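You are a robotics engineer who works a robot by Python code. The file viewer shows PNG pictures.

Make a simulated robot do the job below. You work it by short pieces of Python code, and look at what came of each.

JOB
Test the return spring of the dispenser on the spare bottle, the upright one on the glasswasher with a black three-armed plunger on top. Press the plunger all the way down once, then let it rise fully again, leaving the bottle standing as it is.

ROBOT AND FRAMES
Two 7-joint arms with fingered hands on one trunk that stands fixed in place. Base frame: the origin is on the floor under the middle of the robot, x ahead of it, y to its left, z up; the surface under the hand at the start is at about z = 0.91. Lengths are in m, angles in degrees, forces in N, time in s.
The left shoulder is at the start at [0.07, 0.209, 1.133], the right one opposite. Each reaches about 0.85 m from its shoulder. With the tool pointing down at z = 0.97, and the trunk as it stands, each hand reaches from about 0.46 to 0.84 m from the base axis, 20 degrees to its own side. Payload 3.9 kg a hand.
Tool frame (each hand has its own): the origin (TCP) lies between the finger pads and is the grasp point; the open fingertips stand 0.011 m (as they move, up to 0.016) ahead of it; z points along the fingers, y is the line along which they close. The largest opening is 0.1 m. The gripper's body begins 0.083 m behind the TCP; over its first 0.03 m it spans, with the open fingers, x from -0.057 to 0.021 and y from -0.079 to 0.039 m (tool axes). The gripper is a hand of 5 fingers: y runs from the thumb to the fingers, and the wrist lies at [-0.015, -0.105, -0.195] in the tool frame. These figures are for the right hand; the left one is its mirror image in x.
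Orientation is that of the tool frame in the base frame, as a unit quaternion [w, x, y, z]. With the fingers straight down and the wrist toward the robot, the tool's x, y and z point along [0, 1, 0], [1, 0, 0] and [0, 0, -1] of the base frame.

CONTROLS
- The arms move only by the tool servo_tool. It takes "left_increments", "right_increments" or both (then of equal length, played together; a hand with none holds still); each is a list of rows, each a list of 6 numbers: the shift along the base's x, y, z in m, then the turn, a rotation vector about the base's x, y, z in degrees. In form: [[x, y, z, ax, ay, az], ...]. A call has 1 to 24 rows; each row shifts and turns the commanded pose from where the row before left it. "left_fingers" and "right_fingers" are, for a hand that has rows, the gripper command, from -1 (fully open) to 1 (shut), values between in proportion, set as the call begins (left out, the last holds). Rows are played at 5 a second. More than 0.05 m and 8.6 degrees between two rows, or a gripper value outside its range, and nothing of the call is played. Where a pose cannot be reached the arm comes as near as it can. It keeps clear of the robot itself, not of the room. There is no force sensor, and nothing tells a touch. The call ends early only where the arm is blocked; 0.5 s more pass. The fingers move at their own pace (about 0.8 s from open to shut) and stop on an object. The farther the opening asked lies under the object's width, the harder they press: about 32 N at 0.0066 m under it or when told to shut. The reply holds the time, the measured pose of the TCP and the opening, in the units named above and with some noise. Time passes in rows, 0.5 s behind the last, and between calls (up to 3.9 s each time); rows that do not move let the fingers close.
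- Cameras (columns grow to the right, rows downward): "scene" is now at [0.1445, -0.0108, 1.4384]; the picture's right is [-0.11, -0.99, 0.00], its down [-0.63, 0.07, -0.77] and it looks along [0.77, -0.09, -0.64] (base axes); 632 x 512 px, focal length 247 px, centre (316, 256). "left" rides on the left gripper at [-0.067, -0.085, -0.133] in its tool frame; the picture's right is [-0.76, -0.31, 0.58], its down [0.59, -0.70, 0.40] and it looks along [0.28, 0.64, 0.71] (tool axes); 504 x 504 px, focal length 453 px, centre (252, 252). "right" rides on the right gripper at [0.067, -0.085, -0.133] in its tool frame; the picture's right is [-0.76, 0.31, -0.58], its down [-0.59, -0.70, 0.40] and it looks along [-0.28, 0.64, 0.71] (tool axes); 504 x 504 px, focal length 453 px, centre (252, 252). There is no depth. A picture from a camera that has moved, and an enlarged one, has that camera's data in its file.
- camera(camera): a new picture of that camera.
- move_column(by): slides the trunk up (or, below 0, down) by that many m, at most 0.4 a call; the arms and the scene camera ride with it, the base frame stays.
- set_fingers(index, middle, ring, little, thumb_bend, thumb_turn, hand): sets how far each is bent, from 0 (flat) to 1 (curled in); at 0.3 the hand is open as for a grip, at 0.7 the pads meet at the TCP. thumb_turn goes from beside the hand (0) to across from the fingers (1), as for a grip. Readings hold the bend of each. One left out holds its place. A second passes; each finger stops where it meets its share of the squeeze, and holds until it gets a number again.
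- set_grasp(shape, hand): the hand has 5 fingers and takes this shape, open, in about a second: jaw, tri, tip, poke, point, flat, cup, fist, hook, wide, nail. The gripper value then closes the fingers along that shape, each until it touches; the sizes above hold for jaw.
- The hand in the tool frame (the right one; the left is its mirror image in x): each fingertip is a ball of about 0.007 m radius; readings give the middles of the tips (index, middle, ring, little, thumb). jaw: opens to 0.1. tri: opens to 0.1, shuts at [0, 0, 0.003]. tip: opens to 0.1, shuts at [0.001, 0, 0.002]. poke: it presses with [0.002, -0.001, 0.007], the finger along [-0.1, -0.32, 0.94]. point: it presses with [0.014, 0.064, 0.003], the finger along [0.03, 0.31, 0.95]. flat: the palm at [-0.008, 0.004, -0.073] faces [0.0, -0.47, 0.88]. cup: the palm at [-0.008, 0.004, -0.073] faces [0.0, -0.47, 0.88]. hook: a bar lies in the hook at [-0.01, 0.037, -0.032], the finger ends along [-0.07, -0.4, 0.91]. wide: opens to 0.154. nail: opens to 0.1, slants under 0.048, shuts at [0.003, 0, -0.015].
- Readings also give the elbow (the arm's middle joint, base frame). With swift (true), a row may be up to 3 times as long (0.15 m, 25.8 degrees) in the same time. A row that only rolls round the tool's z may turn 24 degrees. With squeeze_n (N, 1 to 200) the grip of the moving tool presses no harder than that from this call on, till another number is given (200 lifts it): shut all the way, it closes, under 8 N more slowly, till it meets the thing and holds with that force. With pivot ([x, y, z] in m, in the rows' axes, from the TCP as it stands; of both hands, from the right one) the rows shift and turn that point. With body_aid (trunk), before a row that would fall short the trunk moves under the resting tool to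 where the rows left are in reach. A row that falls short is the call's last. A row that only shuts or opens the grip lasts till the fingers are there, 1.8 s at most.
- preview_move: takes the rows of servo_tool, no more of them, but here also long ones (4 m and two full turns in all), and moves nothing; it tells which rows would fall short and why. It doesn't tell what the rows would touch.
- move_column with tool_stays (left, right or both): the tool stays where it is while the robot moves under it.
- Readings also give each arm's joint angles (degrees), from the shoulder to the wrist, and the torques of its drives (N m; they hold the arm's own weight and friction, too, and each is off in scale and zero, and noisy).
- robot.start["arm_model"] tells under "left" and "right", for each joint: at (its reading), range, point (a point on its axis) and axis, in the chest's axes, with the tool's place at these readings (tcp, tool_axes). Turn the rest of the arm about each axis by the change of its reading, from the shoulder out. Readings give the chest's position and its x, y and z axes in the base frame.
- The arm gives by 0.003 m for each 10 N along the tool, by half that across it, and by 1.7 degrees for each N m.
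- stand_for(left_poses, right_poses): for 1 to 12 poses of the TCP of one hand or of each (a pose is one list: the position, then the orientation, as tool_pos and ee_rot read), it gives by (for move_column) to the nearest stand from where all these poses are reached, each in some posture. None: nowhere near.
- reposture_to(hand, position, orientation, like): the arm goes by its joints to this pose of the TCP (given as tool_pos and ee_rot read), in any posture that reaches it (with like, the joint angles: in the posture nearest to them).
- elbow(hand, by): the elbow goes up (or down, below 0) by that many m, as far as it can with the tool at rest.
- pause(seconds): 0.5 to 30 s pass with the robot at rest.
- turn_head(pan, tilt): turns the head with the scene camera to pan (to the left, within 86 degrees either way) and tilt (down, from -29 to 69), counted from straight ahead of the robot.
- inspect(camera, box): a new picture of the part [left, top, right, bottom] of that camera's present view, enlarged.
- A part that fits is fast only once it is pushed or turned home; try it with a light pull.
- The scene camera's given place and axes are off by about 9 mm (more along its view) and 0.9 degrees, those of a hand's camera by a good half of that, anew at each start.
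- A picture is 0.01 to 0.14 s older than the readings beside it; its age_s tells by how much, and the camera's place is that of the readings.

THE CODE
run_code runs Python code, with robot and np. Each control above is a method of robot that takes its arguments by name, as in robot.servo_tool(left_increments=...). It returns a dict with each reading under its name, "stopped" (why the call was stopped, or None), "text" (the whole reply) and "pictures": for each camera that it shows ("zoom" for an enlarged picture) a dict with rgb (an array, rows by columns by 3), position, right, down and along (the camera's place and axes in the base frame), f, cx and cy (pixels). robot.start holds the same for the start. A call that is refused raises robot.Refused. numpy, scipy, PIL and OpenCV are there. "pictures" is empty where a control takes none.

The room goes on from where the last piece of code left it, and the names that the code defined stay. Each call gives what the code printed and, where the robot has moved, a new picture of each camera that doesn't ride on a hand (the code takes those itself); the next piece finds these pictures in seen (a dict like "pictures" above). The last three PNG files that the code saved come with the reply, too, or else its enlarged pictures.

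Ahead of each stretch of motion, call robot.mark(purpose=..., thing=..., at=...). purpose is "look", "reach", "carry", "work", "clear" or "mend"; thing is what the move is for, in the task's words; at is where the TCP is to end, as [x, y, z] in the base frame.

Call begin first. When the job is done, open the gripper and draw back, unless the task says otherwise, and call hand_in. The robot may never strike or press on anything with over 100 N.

Request:
begin()

```text
The code runs in /workdir/runs/start0.
time: 0.0
left_tool_pos: [0.4331, 0.2488, 1.3145]
left_ee_rot: [0.001, 0.663, 0.749, 0.0]
left_opening: 0.1
left_shape: jaw
left_bend: [0.3, 0.3, 0.3, 0.3, 0.3, 0.98]
left_fingertips: [[-0.0066, 0.0554, 0.0], [0.0109, 0.057, 0.0042], [0.0284, 0.0581, -0.0002], [0.0428, 0.0544, -0.0209], [-0.0001, -0.0587, 0.0025]]
left_joint angles: [169.6, 55.1, 59.8, 97.7, -29.9, -118.1, 82.0]
left_joint torques: [6.74, -6.33, 5.61, -4.88, -0.5, 0.13, 0.19]
left_elbow: [0.1169, 0.4276, 1.313]
right_tool_pos: [0.5016, -0.144, 1.3788]
right_ee_rot: [0.001, 0.664, 0.748, 0.0]
right_opening: 0.0998
right_shape: jaw
right_bend: [0.3, 0.3, 0.3, 0.3, 0.3, 0.98]
right_fingertips: [[0.0063, 0.0555, 0.0], [-0.0105, 0.057, 0.0042], [-0.0283, 0.0573, -0.0009], [-0.0439, 0.0533, -0.0209], [0.0002, -0.0584, 0.0032]]
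right_joint angles: [169.6, 23.1, 43.0, 68.6, -10.4, -98.8, 50.7]
right_joint torques: [9.63, -0.31, 4.39, -6.4, -0.02, 0.52, -0.11]
right_elbow: [0.142, -0.3067, 1.3984]
trunk travel left (down, up): [-0.775, 0.065]
chest position: [0.0002, 0.0007, 1.134]
chest axes: [[1.0, 0.0, 0.0], [0.0, 1.0, 0.0], [0.0, 0.0, 1.0]]
head pan, tilt: [-6.5, 39.6]
at 0 s; pictures: scene
```

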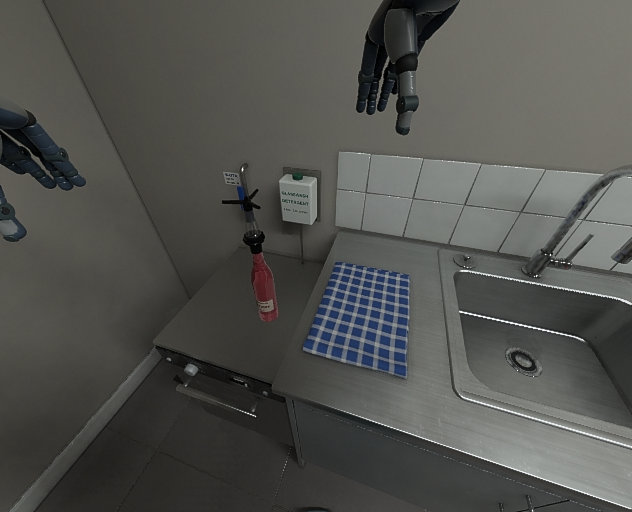

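```python
from PIL import Image
import json
print(robot.start.keys())
print(robot.start["arm_model"])
s=robot.start["pictures"]["scene"]
print({k:v for k,v in s.items() if k!='rgb'})
def save(p,name,scale=1):
    im=Image.fromarray(p['rgb'])
    if scale!=1: im=im.resize((int(im.width*scale),int(im.height*scale)),Image.LANCZOS)
    im.save(name)
z1=robot.inspect(camera="scene",box=[200,150,320,330])
print(z1['text'])
Z1=z1['pictures']['zoom']; save(Z1,'z1.png')
L0=robot.camera(camera="left")['pictures']['left']; save(L0,'l0.png')
R0=robot.camera(camera="right")['pictures']['right']; save(R0,'r0.png')
for p in (Z1,L0,R0): print({k:v for k,v in p.items() if k!='rgb'},p['rgb'].shape)
```

```text
dict_keys(['stopped', 'text', 'time', 'left_tool_pos', 'left_ee_rot', 'left_opening', 'left_shape', 'left_bend', 'left_fingertips', 'left_joint angles', 'left_joint torques', 'left_elbow', 'right_tool_pos', 'right_ee_rot', 'right_opening', 'right_shape', 'right_bend', 'right_fingertips', 'right_joint angles', 'right_joint torques', 'right_elbow', 'trunk travel left (down, up)', 'chest position', 'chest axes', 'head pan, tilt', 'pictures', 'arm_model'])
{'left': {'at': [169.6, 55.07, 59.81, 97.67, -29.85, -118.05, 81.97], 'range': [[-66.0, 170.0], [-23.0, 147.0], [-147.0, 147.0], [2.0, 144.0], [-164.0, 164.0], [-164.0, 164.0], [-172.0, 172.0]], 'point': [[0.07, 0.1395, 0.0], [0.07, 0.2087, 0.0], [0.0789, 0.2796, 0.0487], [0.1182, 0.4303, 0.1803], [0.1887, 0.3878, 0.2559], [0.3269, 0.2503, 0.3763], [0.3598, 0.2543, 0.3324]], 'axis': [[0.0, -1.0, 0.0], [-0.9836, 0.0, 0.1805], [-0.1034, -0.8199, -0.5631], [0.7758, 0.2879, -0.5615], [-0.6031, 0.5999, -0.5257], [-0.9643, -0.2379, -0.1166], [-0.5976, -0.0718, 0.7986]], 'slides': [False, False, False, False, False, False, False], 'tcp': [0.4332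, 0.248, 0.1814], 'tool_axes': [[-0.1195, 0.9928, -0.0001], [0.9928, 0.1195, 0.0001], [0.0001, -0.0001, -1.0]]}, 'right': {'at': [169.6, 23.07, 43.0, 68.64, -10.39, -98.79, 50.74], 'range': [[-66.0, 170.0], [-23.0, 147.0], [-147.0, 147.0], [2.0, 144.0], [-164.0, 164.0], [-164.0, 164.0], [-172.0, 172.0]], 'point': [[0.07, -0.1395, 0.0], [0.07, -0.2088, 0.0], [0.0843, -0.2426, 0.0782], [0.1406, -0.303, 0.2646], [0.2205, -0.273, 0.3369], [0.3981, -0.1718, 0.4403], [0.431, -0.1679, 0.3964]], 'axis': [[0.0, -1.0, 0.0], [0.9836, 0.0, -0.1805], [0.1661, -0.3918, 0.9049], [-0.6191, 0.6728, 0.405], [0.7753, 0.4417, 0.4514], [0.8956, -0.4448, 0.005], [0.5985, 0.0717, -0.7979]], 'slides': [False, False, False, False, False, False, False], 'tcp': [0.501, -0.1444, 0.2455], 'tool_axes': [[-0.1187, 0.9929, 0.0002], [0.9929, 0.1187, 0.0012], [0.0012, 0.0003, -1.0]]}}
{'position': array([ 0.1445, -0.0108,  1.4384]), 'right': array([-0.1133, -0.9936,  0.    ]), 'down': array([-0.6337,  0.0722, -0.7702]), 'along': array([ 0.7652, -0.0873, -0.6378]), 'f': 246.8, 'cx': 316.0, 'cy': 256.0, 'age_s': 0.044}
2.84 times; it has an f, cx and cy of its own
{'position': array([ 0.1445, -0.0108,  1.4384]), 'right': array([-0.1133, -0.9936,  0.    ]), 'down': array([-0.6337,  0.0722, -0.7702]), 'along': array([ 0.7652, -0.0873, -0.6378]), 'f': 701.9, 'cx': 475.3, 'cy': 301.5, 'age_s': 0.044} (512, 632, 3)
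{'position': array([0.3569, 0.1728, 1.4493]), 'right': array([-0.2149, -0.7891, -0.5755]), 'down': array([-0.7687,  0.5002, -0.3986]), 'along': array([ 0.6024,  0.3567, -0.7141]), 'f': 453.4, 'cx': 252.0, 'cy': 252.0, 'age_s': 0.041} (504, 504, 3)
{'position': array([ 0.4093, -0.087 ,  1.512 ]), 'right': array([ 0.3943, -0.7145,  0.5779]), 'down': array([-0.626 , -0.6693, -0.4003]), 'along': array([ 0.6728, -0.2039, -0.7112]), 'f': 453.4, 'cx': 252.0, 'cy': 252.0, 'age_s': 0.036} (504, 504, 3)
at 0 s; pictures: z1.png, l0.png, r0.png
```

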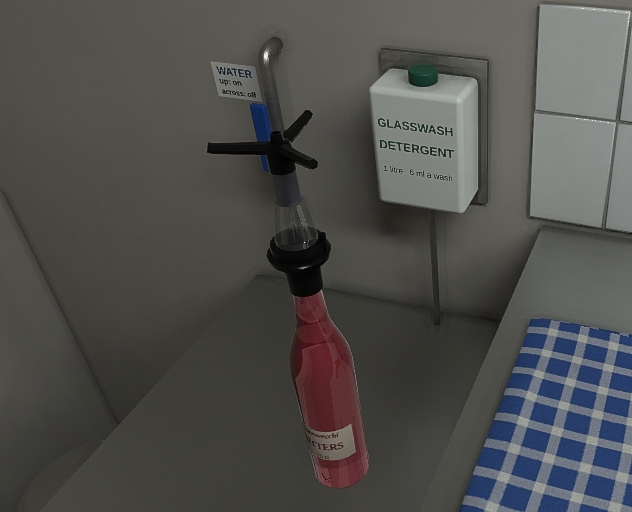

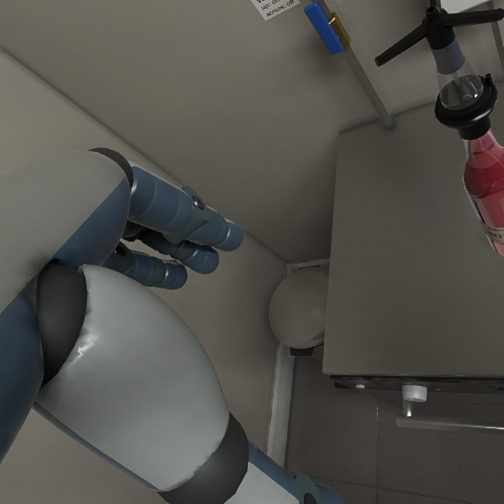

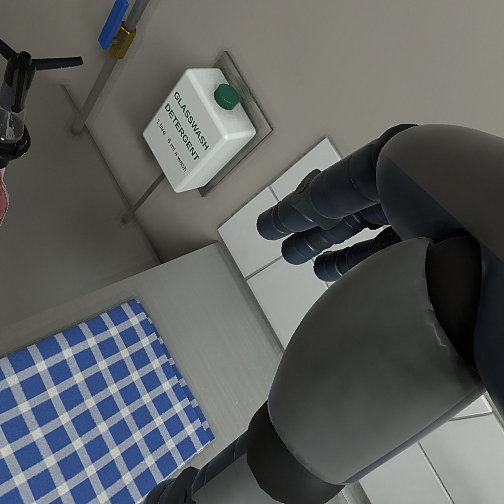

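```python
Zs=robot.inspect(camera="scene",box=[205,175,295,265])['pictures']['zoom']; save(Zs,'zs.png',1.5)
Zl=robot.inspect(camera="left",box=[354,0,504,150])['pictures']['zoom']; save(Zl,'zl.png',1.5)
Zr=robot.inspect(camera="right",box=[0,20,150,170])['pictures']['zoom']; save(Zr,'zr.png',1.5)
for p in (Zs,Zl,Zr): print({k:v for k,v in p.items() if k!='rgb'},p['rgb'].shape)
```

```text
{'position': array([ 0.1445, -0.0108,  1.4384]), 'right': array([-0.1133, -0.9936,  0.    ]), 'down': array([-0.6337,  0.0722, -0.7702]), 'along': array([ 0.7652, -0.0873, -0.6378]), 'f': 1403.9, 'cx': 691.5, 'cy': 460.8, 'age_s': 0.044} (512, 632, 3)
{'position': array([0.3569, 0.1728, 1.4493]), 'right': array([-0.2149, -0.7891, -0.5755]), 'down': array([-0.7687,  0.5002, -0.3986]), 'along': array([ 0.6024,  0.3567, -0.7141]), 'f': 1523.6, 'cx': -342.7, 'cy': 846.7, 'age_s': 0.041} (504, 504, 3)
{'position': array([ 0.4093, -0.087 ,  1.512 ]), 'right': array([ 0.3943, -0.7145,  0.5779]), 'down': array([-0.626 , -0.6693, -0.4003]), 'along': array([ 0.6728, -0.2039, -0.7112]), 'f': 1523.6, 'cx': 846.7, 'cy': 779.5, 'age_s': 0.036} (504, 504, 3)
at 0 s; pictures: zs.png, zl.png, zr.png
```

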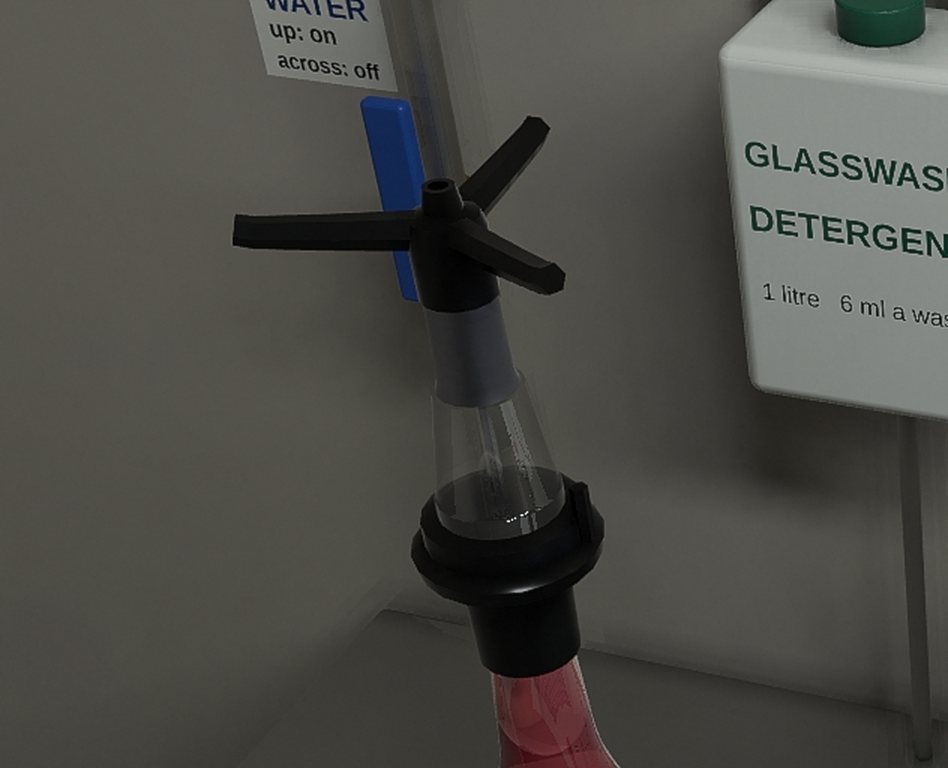

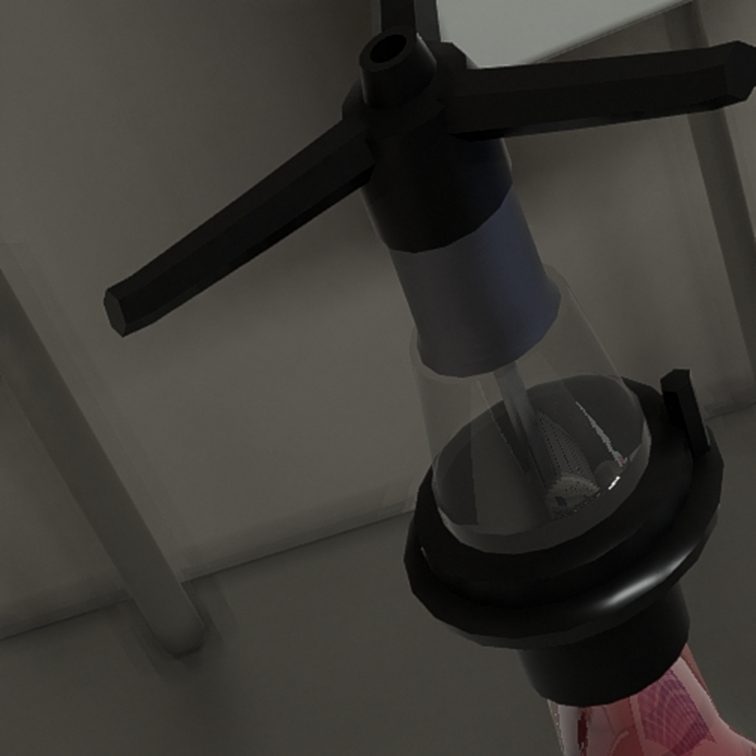

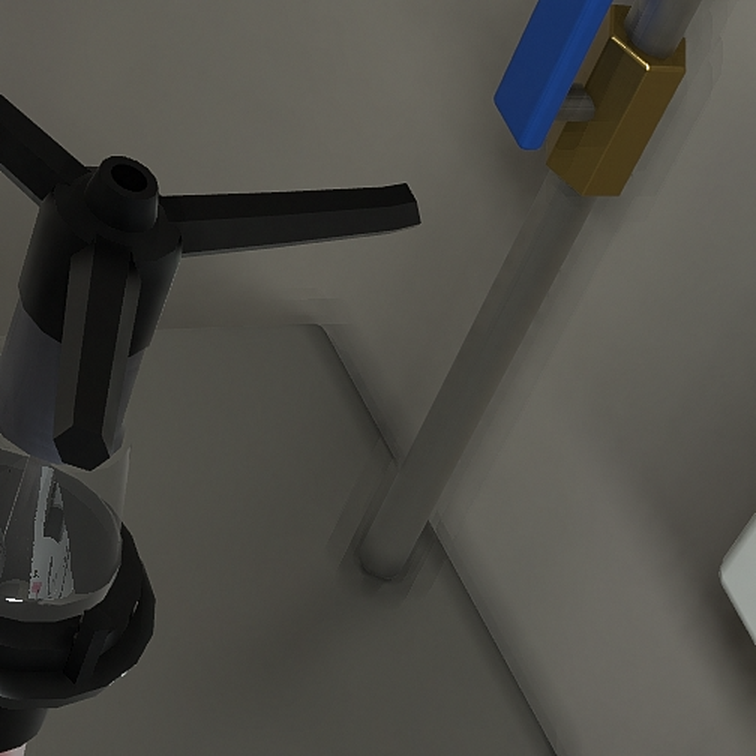

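```python
def ray(p,u,v,s=1):
    u=(u+0.5)/s-0.5 if False else u/s; v=v/s
    d=np.array(p['along'])+np.array(p['right'])*(u-p['cx'])/p['f']+np.array(p['down'])*(v-p['cy'])/p['f']
    return np.array(p['position']),d/np.linalg.norm(d)
def tri(rays):
    A=np.zeros((3,3));b=np.zeros(3)
    for o,d in rays:
        M=np.eye(3)-np.outer(d,d);A+=M;b+=M@o
    x=np.linalg.solve(A,b)
    return x,[round(float(np.linalg.norm((np.eye(3)-np.outer(d,d))@(x-o))),4) for o,d in rays]
def proj(p,X,s=1):
    d=np.array(X)-p['position']; z=d@p['along']
    return np.array([(d@p['right'])/z*p['f']+p['cx'],(d@p['down'])/z*p['f']+p['cy']])*s
np.set_printoptions(precision=4,suppress=True)
rs=ray(Zs,438,186,1.5); rl=ray(Zl,388,49,1.5); rr=ray(Zr,128,178,1.5)
print('nozzle',tri([rs,rl,rr]),tri([rl,rr]),tri([rs,rl]),tri([rs,rr]))
print('arm left',tri([ray(Zs,235,231,1.5),ray(Zl,116,311,1.5)]))
print('arm near',tri([ray(Zs,548,279,1.5),ray(Zl,745,72,1.5),ray(Zr,82,447,1.5)]))
print('arm far',tri([ray(Zs,539,124,1.5),ray(Zr,413,203,1.5)]))
print('tab',tri([ray(Zs,579,486,1.5),ray(Zl,677,377,1.5),ray(Zr,90,632,1.5)]))
print('pipe foot',tri([ray(Zl,180,638,1.5),ray(Zr,383,565,1.5)]))
Zb=robot.inspect(camera="scene",box=[215,240,305,330])['pictures']['zoom']; save(Zb,'zb.png',1.5)
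Zlb=robot.inspect(camera="left",box=[354,110,504,260])['pictures']['zoom']; save(Zlb,'zlb.png',1.5)
```

```text
nozzle (array([0.7103, 0.0923, 1.1727]), [0.0047, 0.0039, 0.0045]) (array([0.7075, 0.0903, 1.1779]), [0.003, 0.003]) (array([0.7013, 0.0917, 1.1757]), [0.0032, 0.0032]) (array([0.7247, 0.0991, 1.1623]), [0.0013, 0.0013])
arm left (array([0.6969, 0.1471, 1.1681]), [0.0039, 0.0039])
arm near (array([0.664 , 0.0593, 1.1659]), [0.0046, 0.004, 0.0045])
arm far (array([0.7801, 0.075 , 1.155 ]), [0.0012, 0.0012])
tab (array([0.702 , 0.0664, 1.0735]), [0.0037, 0.003, 0.0021])
pipe foot (array([1.0665, 0.1531, 0.7142]), [0.0014, 0.0014])
at 0 s; pictures: zb.png, zlb.png
```

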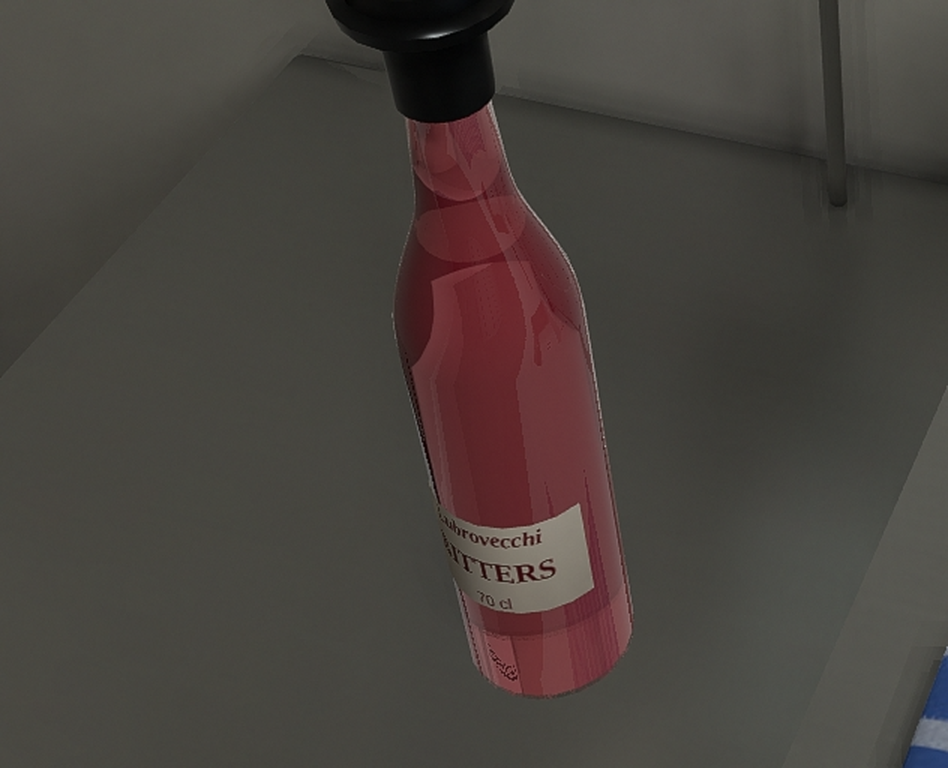

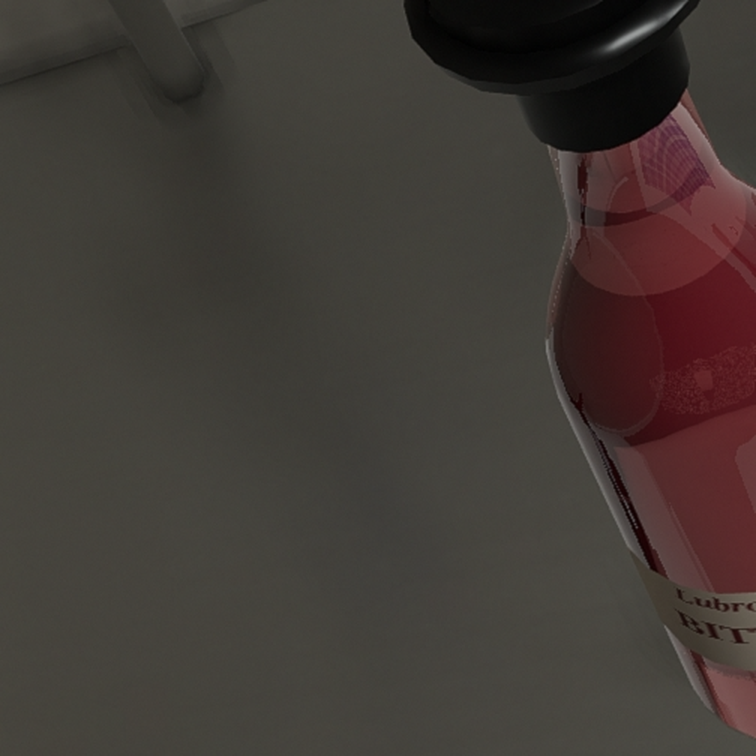

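```python
from scipy.spatial.transform import Rotation as Rot
ax=np.array([0.708,0.0915])
def onaxis(p,u,v,s,r=0.0):
    o,d=ray(p,u,v,s)
    h=d[:2]/np.linalg.norm(d[:2])
    t=((ax-o[:2])@h-r)/np.linalg.norm(d[:2])
    X=o+t*d
    return X
print('left cam: nozzle',onaxis(Zl,388,49,1.5))
print('black bottom',onaxis(Zl,450,242,1.5,0.0135),'grey bottom',onaxis(Zl,502,366,1.5,0.0135))
print('scene: nozzle',onaxis(Zs,438,186,1.5),'black bottom',onaxis(Zs,462,311,1.5,0.0135),'grey bottom',onaxis(Zs,478,406,1.5,0.0135))
print('base',onaxis(Zb,560,697,1.5,0.033))
print('widths: nozzle',33/1.5/1403.9*0.6,'cap',84/1.5/1403.9*0.61,'grey',74/1.5/1403.9*0.62,'bottle',165/1.5/1403.9*0.89)
def q2R(q): return Rot.from_quat([q[1],q[2],q[3],q[0]])
def R2q(R):
    q=R.as_quat(); return [q[3],q[0],q[1],q[2]]
R_start=q2R(robot.start['left_ee_rot'])
fdir=np.array([0.1,-0.32,0.94]); fdir/=np.linalg.norm(fdir)
def pressR(yaw,frac=1.0):
    R0_=Rot.from_matrix(np.array([[0,1,0],[1,0,0],[0,0,-1]]).T)
    Ry=Rot.from_euler('z',yaw,degrees=True)*R0_
    f=Ry.apply(fdir); t=np.array([0,0,-1.])
    a=np.cross(f,t); ang=np.arcsin(np.linalg.norm(a))
    return Rot.from_rotvec(a/np.linalg.norm(a)*ang*frac)*Ry
p0=np.array(robot.start['left_tool_pos'])
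for yaw in (0,-15,-30,-45):
    R=pressR(yaw)
    tgt=np.array([0.708,0.0915,1.175+0.04])
    rv=(R*R_start.inv()).as_rotvec(degrees=True)
    print(yaw,rv,'wrist',tgt+R.apply([0.015,-0.105,-0.195]),'cam',tgt+R.apply([-0.067,-0.085,-0.133]))
    r=robot.preview_move(left_increments=[list(tgt-p0)+list(rv),[0,0,-0.07,0,0,0]])
    print(r['text'])
```

```text
left cam: nozzle [0.7074 0.089  1.1743]
black bottom [0.6946 0.0936 1.1431] grey bottom [0.6945 0.0929 1.1112]
scene: nozzle [0.7074 0.0948 1.1698] black bottom [0.6941 0.0925 1.1374] grey bottom [0.6939 0.0932 1.1057]
base [0.6748 0.0895 0.7148]
widths: nozzle 0.009402379086829546 cap 0.024332217394401306 grey 0.021786926894128263 bottle 0.06973431156065246
0 [ -4.6275 -18.9875  -6.893 ] wrist [0.5463 0.1242 1.3635] cam [0.5837 0.0368 1.3197]
every row is in reach
left fingertips at the last pose, as now bent (base frame): [[0.76, 0.086, 1.163], [0.764, 0.102, 1.159], [0.764, 0.119, 1.161], [0.753, 0.136, 1.178], [0.654, 0.09, 1.124]]
-15 [ -7.105  -18.321  -21.7464] wrist [0.5603 0.165  1.3635] cam [0.5738 0.0708 1.3197]
every row is in reach
left fingertips at the last pose, as now bent (base frame): [[0.757, 0.072, 1.163], [0.765, 0.087, 1.159], [0.769, 0.104, 1.161], [0.764, 0.123, 1.178], [0.656, 0.104, 1.124]]
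-30 [ -9.5417 -17.4307 -36.5969] wrist [0.5843 0.2007 1.3635] cam [0.573  0.1062 1.3197]
every row is in reach
left fingertips at the last pose, as now bent (base frame): [[0.751, 0.06, 1.163], [0.762, 0.073, 1.159], [0.77, 0.088, 1.161], [0.77, 0.108, 1.178], [0.661, 0.117, 1.124]]
-45 [-11.9361 -16.3106 -51.4422] wrist [0.6168 0.229  1.3635] cam [0.5814 0.1407 1.3197]
every row is in reach
left fingertips at the last pose, as now bent (base frame): [[0.741, 0.05, 1.163], [0.755, 0.06, 1.159], [0.768, 0.072, 1.161], [0.772, 0.091, 1.178], [0.669, 0.128, 1.124]]
at 0 s; pictures: scene
```

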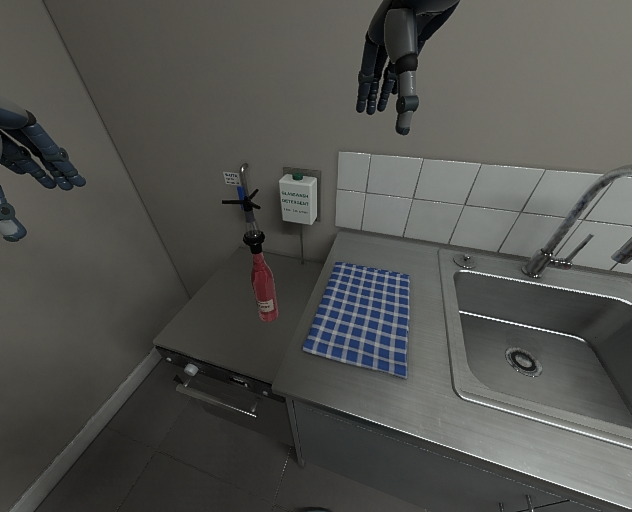

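```python
robot.mark(purpose="reach",thing="plunger of the dispenser on the spare bottle",at=[0.708,0.092,1.21])
r=robot.set_grasp(shape="poke",hand="left")
print(r['text'])
R=pressR(-30)
for t in r['left_fingertips']: print(R.apply(t))
L1=robot.camera(camera="left")['pictures']['left']; save(L1,'l1.png',1.5)
S1=robot.inspect(camera="scene",box=[0,90,160,250])['pictures']['zoom']; save(S1,'s1.png',1.5)
```

```text
time: 1.6
left_tool_pos: [0.4329, 0.2488, 1.3146]
left_ee_rot: [0.001, 0.663, 0.749, 0.0]
left_opening: 0.0
left_shape: poke
left_bend: [0.71, 0.89, 0.9, 0.9, 1.0, 0.94]
left_fingertips: [[-0.0015, 0.0065, 0.0007], [0.009, -0.0105, -0.0289], [0.0245, -0.0142, -0.0339], [0.0369, -0.0135, -0.0401], [-0.011, 0.0011, -0.0365]]
left_joint angles: [169.6, 55.1, 59.8, 97.7, -29.9, -118.0, 82.0]
left_joint torques: [6.8, -6.45, 5.62, -4.83, -0.48, 0.08, 0.13]
left_elbow: [0.1169, 0.4276, 1.313]
right_tool_pos: [0.5014, -0.1439, 1.3789]
right_ee_rot: [0.001, 0.664, 0.748, 0.0]
right_opening: 0.0998
right_shape: jaw
right_bend: [0.3, 0.3, 0.3, 0.3, 0.3, 0.98]
right_fingertips: [[0.0063, 0.0555, 0.0], [-0.0105, 0.057, 0.0042], [-0.0283, 0.0573, -0.0009], [-0.0439, 0.0533, -0.0209], [0.0002, -0.0584, 0.0032]]
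right_joint angles: [169.6, 23.1, 43.0, 68.6, -10.4, -98.8, 50.7]
right_joint torques: [9.67, -0.38, 4.44, -6.49, -0.08, 0.61, -0.1]
right_elbow: [0.142, -0.3067, 1.3984]
trunk travel left (down, up): [-0.775, 0.065]
chest position: [0.0001, 0.0007, 1.134]
chest axes: [[1.0, 0.0, 0.0001], [0.0, 1.0, 0.0], [-0.0001, 0.0, 1.0]]
head pan, tilt: [-6.5, 39.6]
[ 0.0048 -0.0044  0.0016]
[-0.0107  0.0196  0.023 ]
[-0.0069  0.0358  0.0249]
[-0.0014  0.0476  0.0297]
[-0.013  -0.0009  0.0358]
at 2 s; pictures: scene, l1.png, s1.png
```

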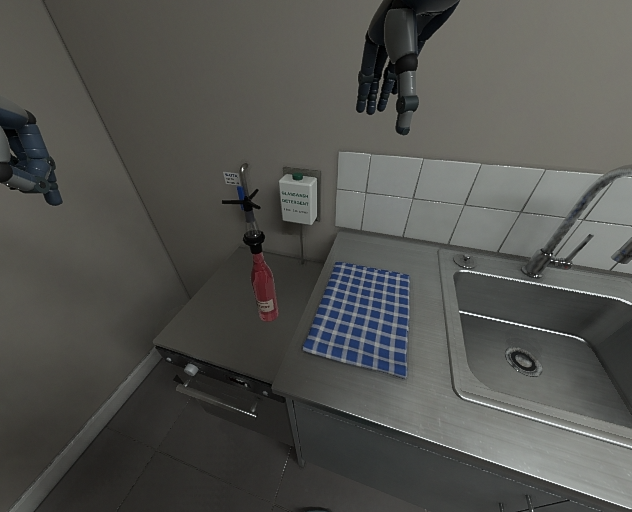

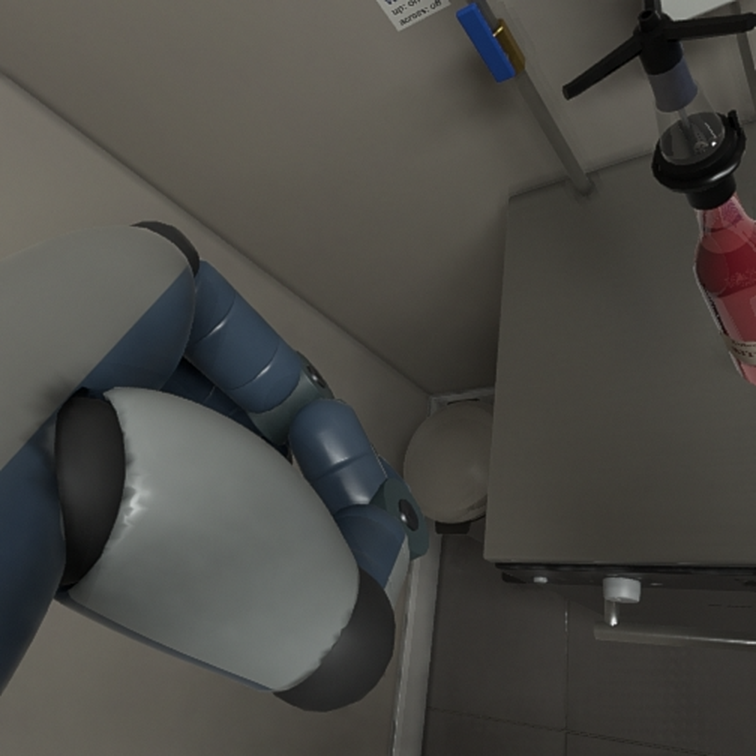

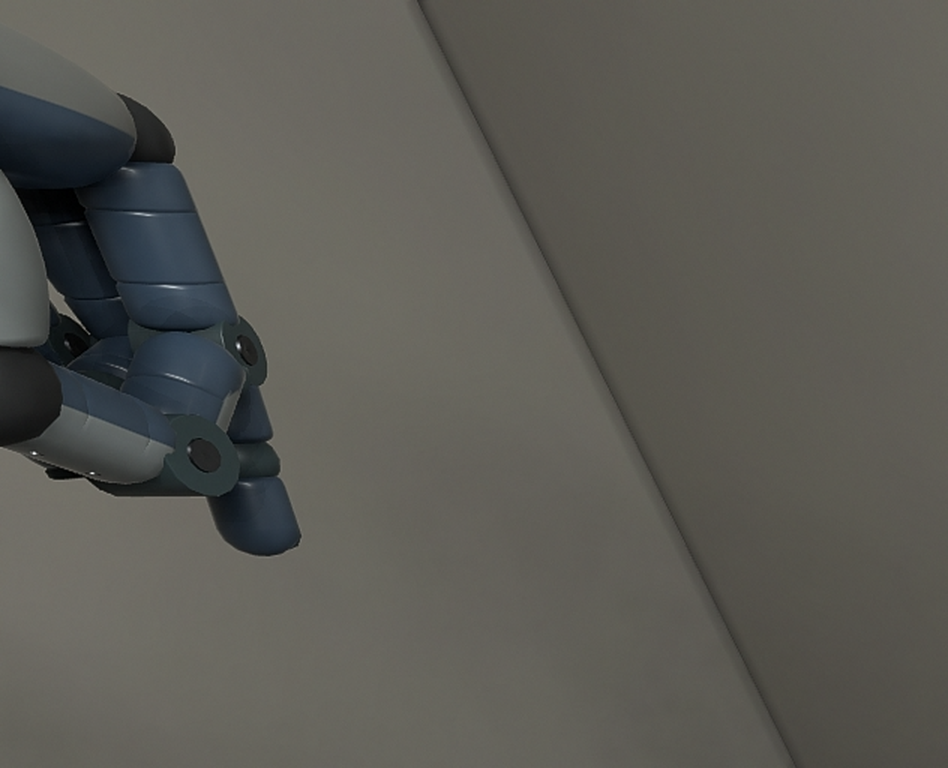

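```python
Rp=pressR(-30)
tipT=np.array([-0.0015,0.0065,0.0007])
noz=np.array([0.709,0.092,1.173])
p0=np.array(r['left_tool_pos']); Rn=q2R(r['left_ee_rot'])
goal=noz+[0,0,0.007+0.03]-Rp.apply(tipT)
rv=(Rp*Rn.inv()).as_rotvec(degrees=True)
N=13
t=np.linspace(0,1,N+1); s=0.5-0.5*np.cos(np.pi*t)
ctrl=np.array([goal[0]-0.05,goal[1]+0.03,1.29])
P=((1-s)**2)[:,None]*p0+(2*s*(1-s))[:,None]*ctrl+(s**2)[:,None]*goal
rows=[list(P[i+1]-P[i])+list(rv*(s[i+1]-s[i])) for i in range(N)]
print(goal,max(np.linalg.norm(x[:3]) for x in rows))
print(robot.preview_move(left_increments=rows)['text'])
robot.mark(purpose="reach",thing="plunger of the dispenser on the spare bottle",at=[float(x) for x in goal])
r=robot.servo_tool(left_increments=rows)
print(r['text'])
cmd=goal.copy()
def tip(r): return np.array(r['left_tool_pos'])+q2R(r['left_ee_rot']).apply(r['left_fingertips'][0])
print('tip',tip(r))
SB=[205,165,295,255]; RB=[0,0,130,130]
S2=robot.inspect(camera="scene",box=SB)['pictures']['zoom']; save(S2,'s2.png',1.5)
R2=robot.inspect(camera="right",box=RB)['pictures']['zoom']; save(R2,'r2.png',1.5)
L2=robot.camera(camera="left")['pictures']['left']; save(L2,'l2.png',1.5)
print(proj(S2,tip(r),1.5),proj(R2,tip(r),1.5),proj(L2,tip(r),1.5),proj(L2,noz,1.5))
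```

```text
[0.7042 0.0964 1.2084] 0.043635368616746516
every row is in reach
left fingertips at the last pose, as now bent (base frame): [[0.709, 0.091, 1.21], [0.694, 0.115, 1.232], [0.697, 0.131, 1.233], [0.704, 0.143, 1.238], [0.692, 0.095, 1.244]]
time: 4.5
left_tool_pos: [0.7056, 0.0944, 1.2073]
left_ee_rot: [0.167, 0.853, 0.494, 0.036]
left_opening: 0.0
left_shape: poke
left_bend: [0.72, 0.91, 0.94, 0.95, 1.0, 1.0]
left_fingertips: [[-0.0032, 0.0016, -0.0006], [0.0089, -0.0113, -0.0322], [0.0247, -0.016, -0.0406], [0.0351, -0.0149, -0.0481], [-0.0072, -0.0031, -0.0388]]
left_joint angles: [117.0, 35.0, 84.1, 65.8, -54.4, -60.6, 20.2]
left_joint torques: [17.15, -0.9, 8.25, -2.18, -0.01, 0.9, 0.21]
left_elbow: [0.2984, 0.35, 1.2445]
right_tool_pos: [0.5019, -0.1439, 1.3787]
right_ee_rot: [0.001, 0.664, 0.748, 0.0]
right_opening: 0.0998
right_shape: jaw
right_bend: [0.3, 0.3, 0.3, 0.3, 0.3, 0.98]
right_fingertips: [[0.0063, 0.0555, 0.0], [-0.0105, 0.057, 0.0042], [-0.0283, 0.0573, -0.0009], [-0.0439, 0.0533, -0.0209], [0.0002, -0.0584, 0.0032]]
right_joint angles: [169.6, 23.0, 43.0, 68.6, -10.4, -98.8, 50.7]
right_joint torques: [9.56, -0.18, 3.98, -6.38, -0.01, 0.54, -0.11]
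right_elbow: [0.142, -0.3067, 1.3984]
left joints allow a turn about the tool's z of: [40.0, -100.0]
trunk travel left (down, up): [-0.775, 0.065]
chest position: [0.0005, 0.0008, 1.1338]
chest axes: [[1.0, 0.0, -0.0002], [0.0, 1.0, -0.0001], [0.0002, 0.0001, 1.0]]
head pan, tilt: [-6.5, 39.6]
tip [0.7052 0.0911 1.2087]
[424.9532 140.1315] [169.9366 190.3552] [380.4006 494.5758] [443.0082 566.125 ]
at 5 s; pictures: scene, s2.png, r2.png, l2.png
```

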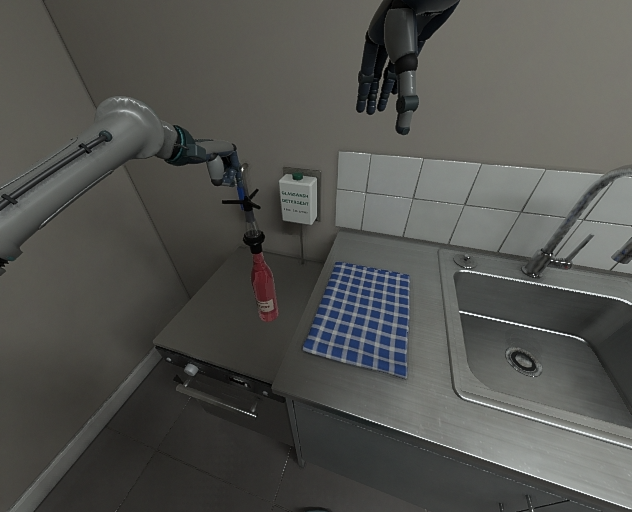

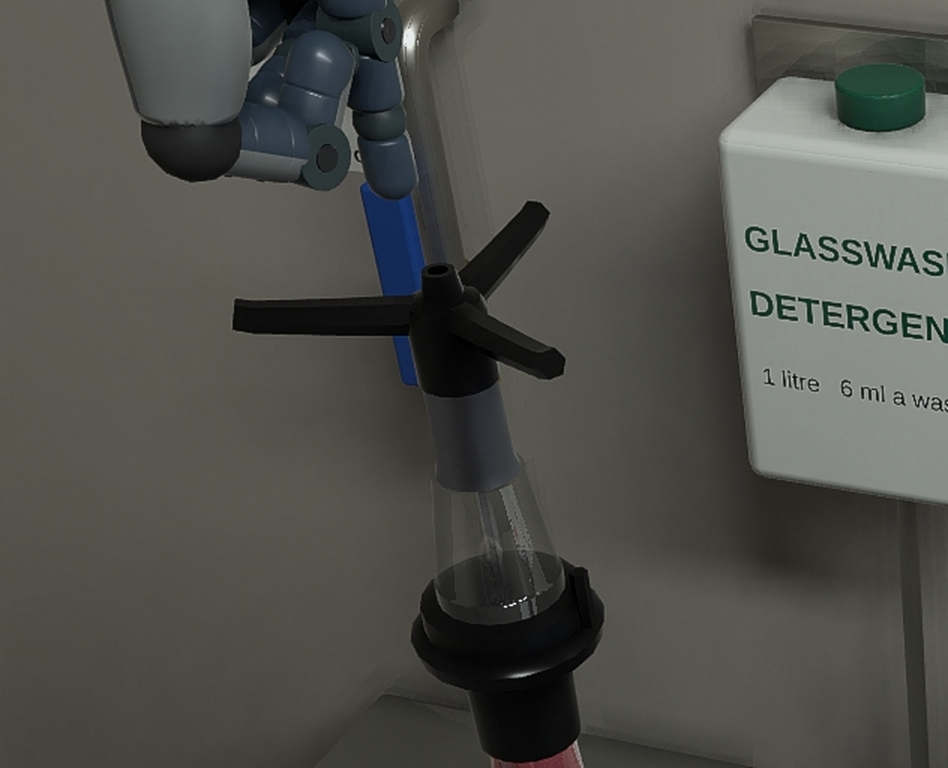

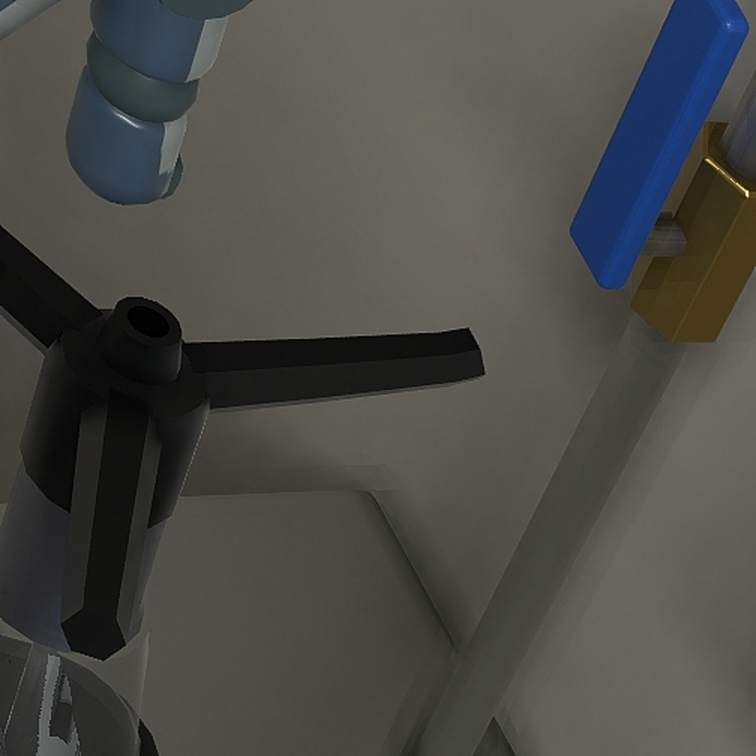

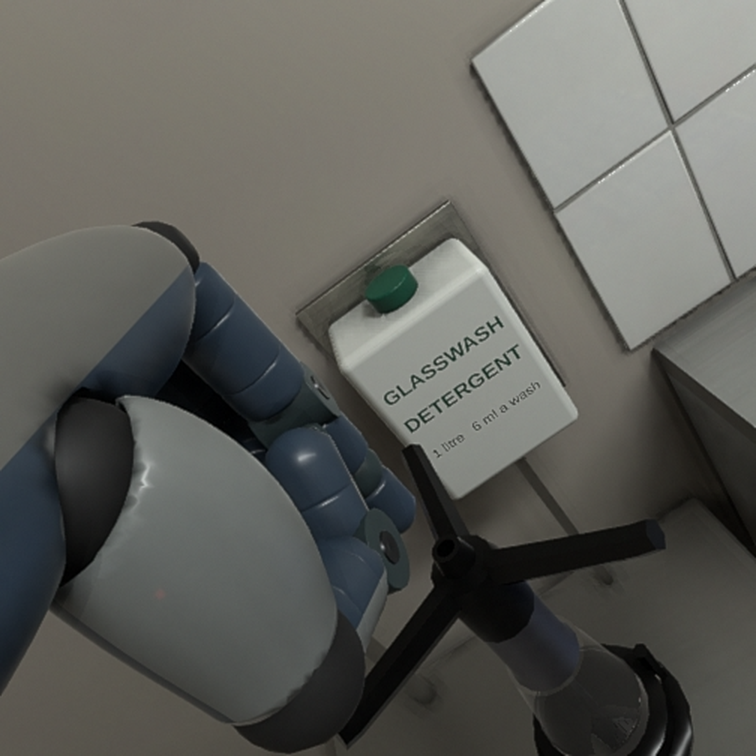

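```python
LB=[220,290,340,410]
L2z=robot.inspect(camera="left",box=LB)['pictures']['zoom']
def bright(p,name,scale=1.5,g=0.6):
    a=(255*(p['rgb']/255.)**g).astype(np.uint8); im=Image.fromarray(a); im=im.resize((int(im.width*scale),int(im.height*scale)),Image.LANCZOS); im.save(name)
bright(L2z,'l2z.png')
S2z=robot.inspect(camera="scene",box=[225,170,265,210])['pictures']['zoom']; bright(S2z,'s2z.png')
r2=robot.pause if False else None
print({k:v for k,v in L2z.items() if k!='rgb'})
print({k:v for k,v in S2z.items() if k!='rgb'})
print(proj(L2z,tip(r),1.5),proj(S2z,tip(r),1.5))
```

```text
{'position': array([0.5691, 0.1092, 1.3121]), 'right': array([-0.5103, -0.6497, -0.5635]), 'down': array([-0.1927,  0.725 , -0.6614]), 'along': array([ 0.8381, -0.2289, -0.4951]), 'f': 1904.5, 'cx': 134.4, 'cy': -159.6, 'age_s': 0.038}
{'position': array([ 0.1448, -0.0107,  1.4382]), 'right': array([-0.1133, -0.9936,  0.0001]), 'down': array([-0.6339,  0.0722, -0.7701]), 'along': array([ 0.7651, -0.0873, -0.638 ]), 'f': 3158.7, 'cx': 1224.8, 'cy': 1100.8, 'age_s': 0.041}
[211.6839 250.275 ] [459.5649 219.2923]
at 5 s; pictures: l2z.png, s2z.png
```

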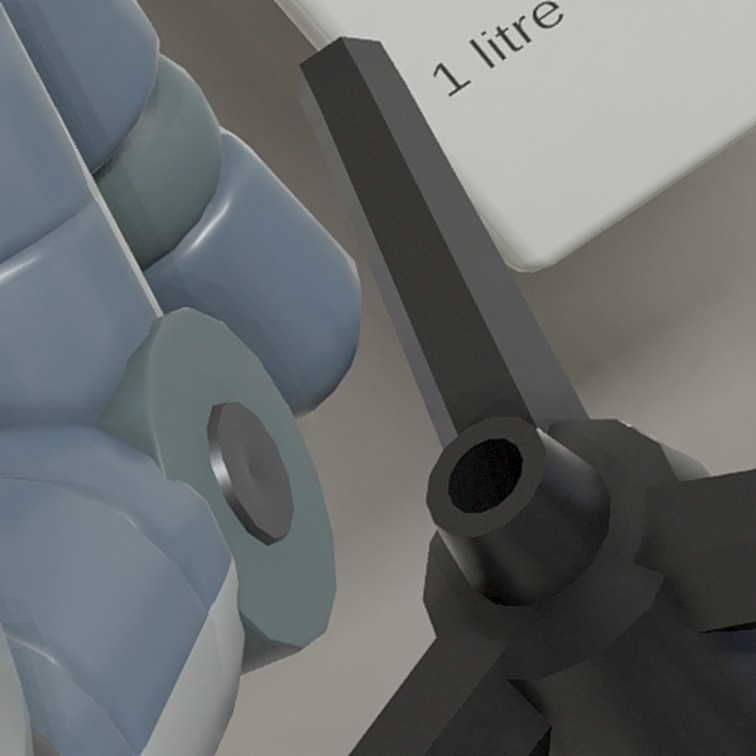

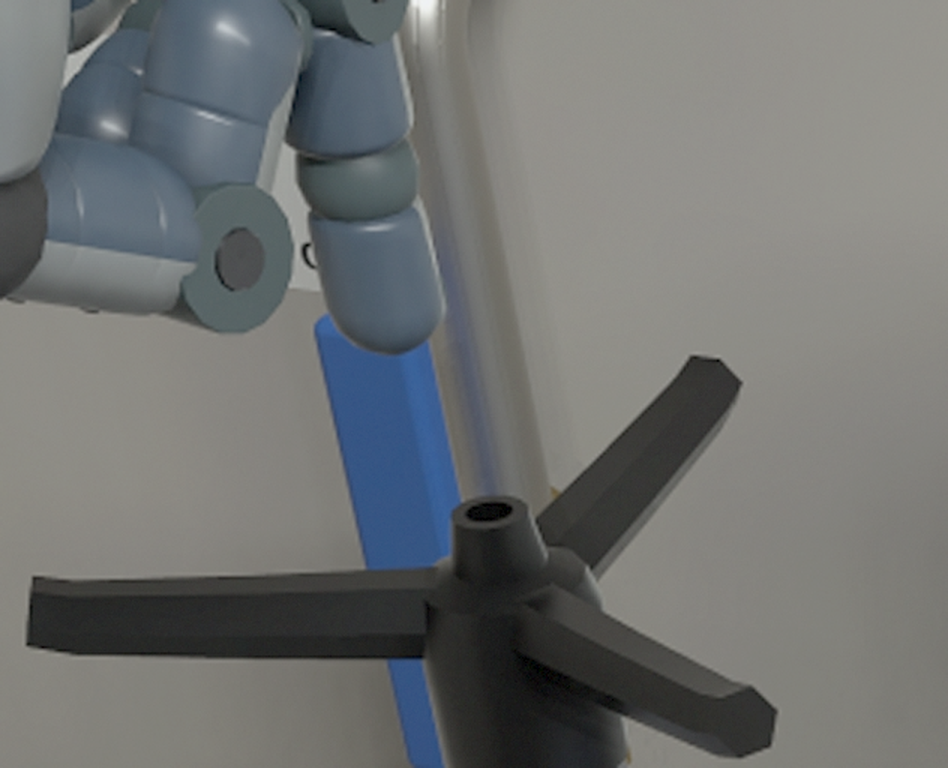

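```python
from scipy.optimize import least_squares
obs={
 'tip':[('s',S2z,389,297),('l',L2z,243,303),('r',R2,128,155)],
 'noz':[('s',S2z,489,512),('l',L2z,486,476),('r',R2,147,322),('l',Zl,388,49)],
 'far':[('s',S2z,713,375),('l',L2z,342,58),('r',R2,474,351)],
 'near':[('s',S2z,738,721),('r',R2,94,632),('l',Zl,745,72),('l',L2,654,535)],
 'left':[('s',S2z,33,611),('l',Zl,116,311)],
 'tab':[('s',S2,579,571),('l',Zl,677,377),('r',Zr,90,632),('l',L2,641,647)],
 'cap':[('s',S2,880,80),('l',L2,389,281),('r',R0,227*1.5,95*1.5)],
 'tile':[('s',robot.start['pictures']['scene'],338*1.5,151.5*1.5),('l',L2,472,63),('r',R0,329*1.5,137*1.5)],
 'foot':[('l',Zl,180,638),('r',Zr,383,565)],
}
for k in ('tip','noz'): print(k,tri([ray(p,u,v,1.5) for c,p,u,v in obs[k][:3]]))
names=list(obs); X0=np.array([tri([ray(p,u,v,1.5) for c,p,u,v in obs[k]])[0] for k in names])
ci={'s':0,'l':1,'r':2}
def camfix(p,e):
    M=np.array([p['right'],p['down'],p['along']]).T
    M2=M@Rot.from_rotvec(e[3:]).as_matrix()
    q=dict(p); q['position']=p['position']+M@e[:3]; q['right'],q['down'],q['along']=M2.T
    return q
tip_read=tip(r)
def res(x):
    E=x[:18].reshape(3,6); X=x[18:].reshape(-1,3); out=[]
    for j,k in enumerate(names):
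        for c,p,u,v in obs[k]:
            q=camfix(p,E[ci[c]]); d=np.linalg.norm(X[j]-q['position'])
            sig=0.0003 if k=='noz' else (0.001 if k in('tip','far','near','left','tab') else 0.003)
            out+=list((proj(q,X[j],1.5)-[u,v])/1.5/p['f']*d/sig)
    out+=list(E[0,:3]/0.007)+list(E[0,3:]/np.radians(0.7))
    for i in (1,2): out+=list(E[i,:3]/0.004)+list(E[i,3:]/np.radians(0.45))
    out+=list((X[0]-tip_read)/0.002)
    return np.array(out)
sol=least_squares(res,np.r_[np.zeros(18),X0.ravel()],x_scale=0.01)
E=sol.x[:18].reshape(3,6); X=sol.x[18:].reshape(-1,3)
print(sol.cost,E)
for k,x in zip(names,X): print(k,x)
C=np.linalg.inv(sol.jac.T@sol.jac); D=np.zeros((3,len(sol.x))); D[:,21:24]=np.eye(3); D[:,18:21]=-np.eye(3)
print('noz-tip',X[1]-X[0],np.sqrt(np.diag(D@C@D.T)),'tip read',tip_read)
print('arm centre',X[2:5].mean(0))
```

```text
tip (array([0.7029, 0.0969, 1.2052]), [0.0056, 0.0047, 0.0039])
noz (array([0.7116, 0.0921, 1.1726]), [0.0053, 0.0047, 0.0037])
7.6563906810154405 [[ 0.0055 -0.0047 -0.0024  0.0031  0.0027  0.0079]
 [-0.0028 -0.0033 -0.0036 -0.002   0.0021 -0.0043]
 [-0.0009  0.0021  0.0049 -0.0006  0.0072  0.0019]]
tip [0.7052 0.0918 1.2081]
noz [0.7139 0.0871 1.1755]
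far [0.7651 0.0633 1.1696]
near [0.6672 0.0539 1.169 ]
left [0.7084 0.1436 1.1685]
tab [0.7066 0.0612 1.0757]
cap [ 0.9653 -0.0504  1.1262]
tile [ 0.9578 -0.1864  1.1977]
foot [1.0883 0.151  0.6951]
noz-tip [ 0.0087 -0.0047 -0.0326] [0.0015 0.0006 0.0013] tip read [0.7052 0.0911 1.2087]
arm centre [0.7136 0.0869 1.169 ]
at 5 s; pictures: none, as the robot has not moved
```

```python
d=np.array([0.0087,-0.0047,-0.020])
noz=tip_read+(X[1]-X[0])
robot.mark(purpose="reach",thing="plunger of the dispenser on the spare bottle",at=[float(x) for x in cmd+d])
rows=[[d[0]*a,d[1]*a,d[2]*b,0,0,0] for a,b in ((0.35,0.2),(0.4,0.35),(0.2,0.3),(0.05,0.15))]
r=robot.servo_tool(left_increments=rows); cmd=cmd+d
def rep(r):
    print('t',r['time'],'stopped',r['stopped'],'cmd',cmd,'tcp',r['left_tool_pos'],'rot',r['left_ee_rot'],'\n tip',tip(r),'tipT',r['left_fingertips'][0],'bend',r['left_bend'],'\n tq',r['left_joint torques'],'chest',r['chest position'])
rep(r); print('noz',noz)
SB2=[222,183,282,243]; RB2=[0,20,110,130]; LB2=[220,290,400,470]
def shots(n):
    S=robot.inspect(camera="scene",box=SB2)['pictures']['zoom']; bright(S,f's{n}.png')
    R=robot.inspect(camera="right",box=RB2)['pictures']['zoom']; bright(R,f'r{n}.png')
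    L=robot.inspect(camera="left",box=LB2)['pictures']['zoom']; bright(L,f'l{n}.png')
    return S,R,L
S3,R3,L3=shots(3)
for c,p in zip('srl',(S3,R3,L3)):
    q=camfix(p,E[ci[c]]); print(c,proj(q,tip(r),1.5),proj(q,X[1],1.5),proj(q,X[1]+[0,0,0.012],1.5))
```

```text
t 5.7 stopped None cmd [0.7129 0.0917 1.1884] tcp [0.714, 0.0912, 1.188] rot [0.166, 0.853, 0.494, 0.036] 
 tip [0.7136 0.0879 1.1894] tipT [-0.0032, 0.0016, -0.0006] bend [0.72, 0.91, 0.94, 0.95, 1.0, 1.0] 
 tq [17.78, -0.58, 8.13, -2.71, 0.1, 0.77, 0.16] chest [0.0003, 0.0007, 1.1338]
noz [0.7139 0.0864 1.1761]
s [375.7606 107.5488] [394.2232 175.7979] [382.3217 116.3373]
r [191.7674 161.1151] [173.5311 243.568 ] [195.2316 176.3809]
l [183.4046 196.8872] [268.0897 273.199 ] [198.961  200.9493]
at 6 s; pictures: scene, s3.png, r3.png, l3.png
```

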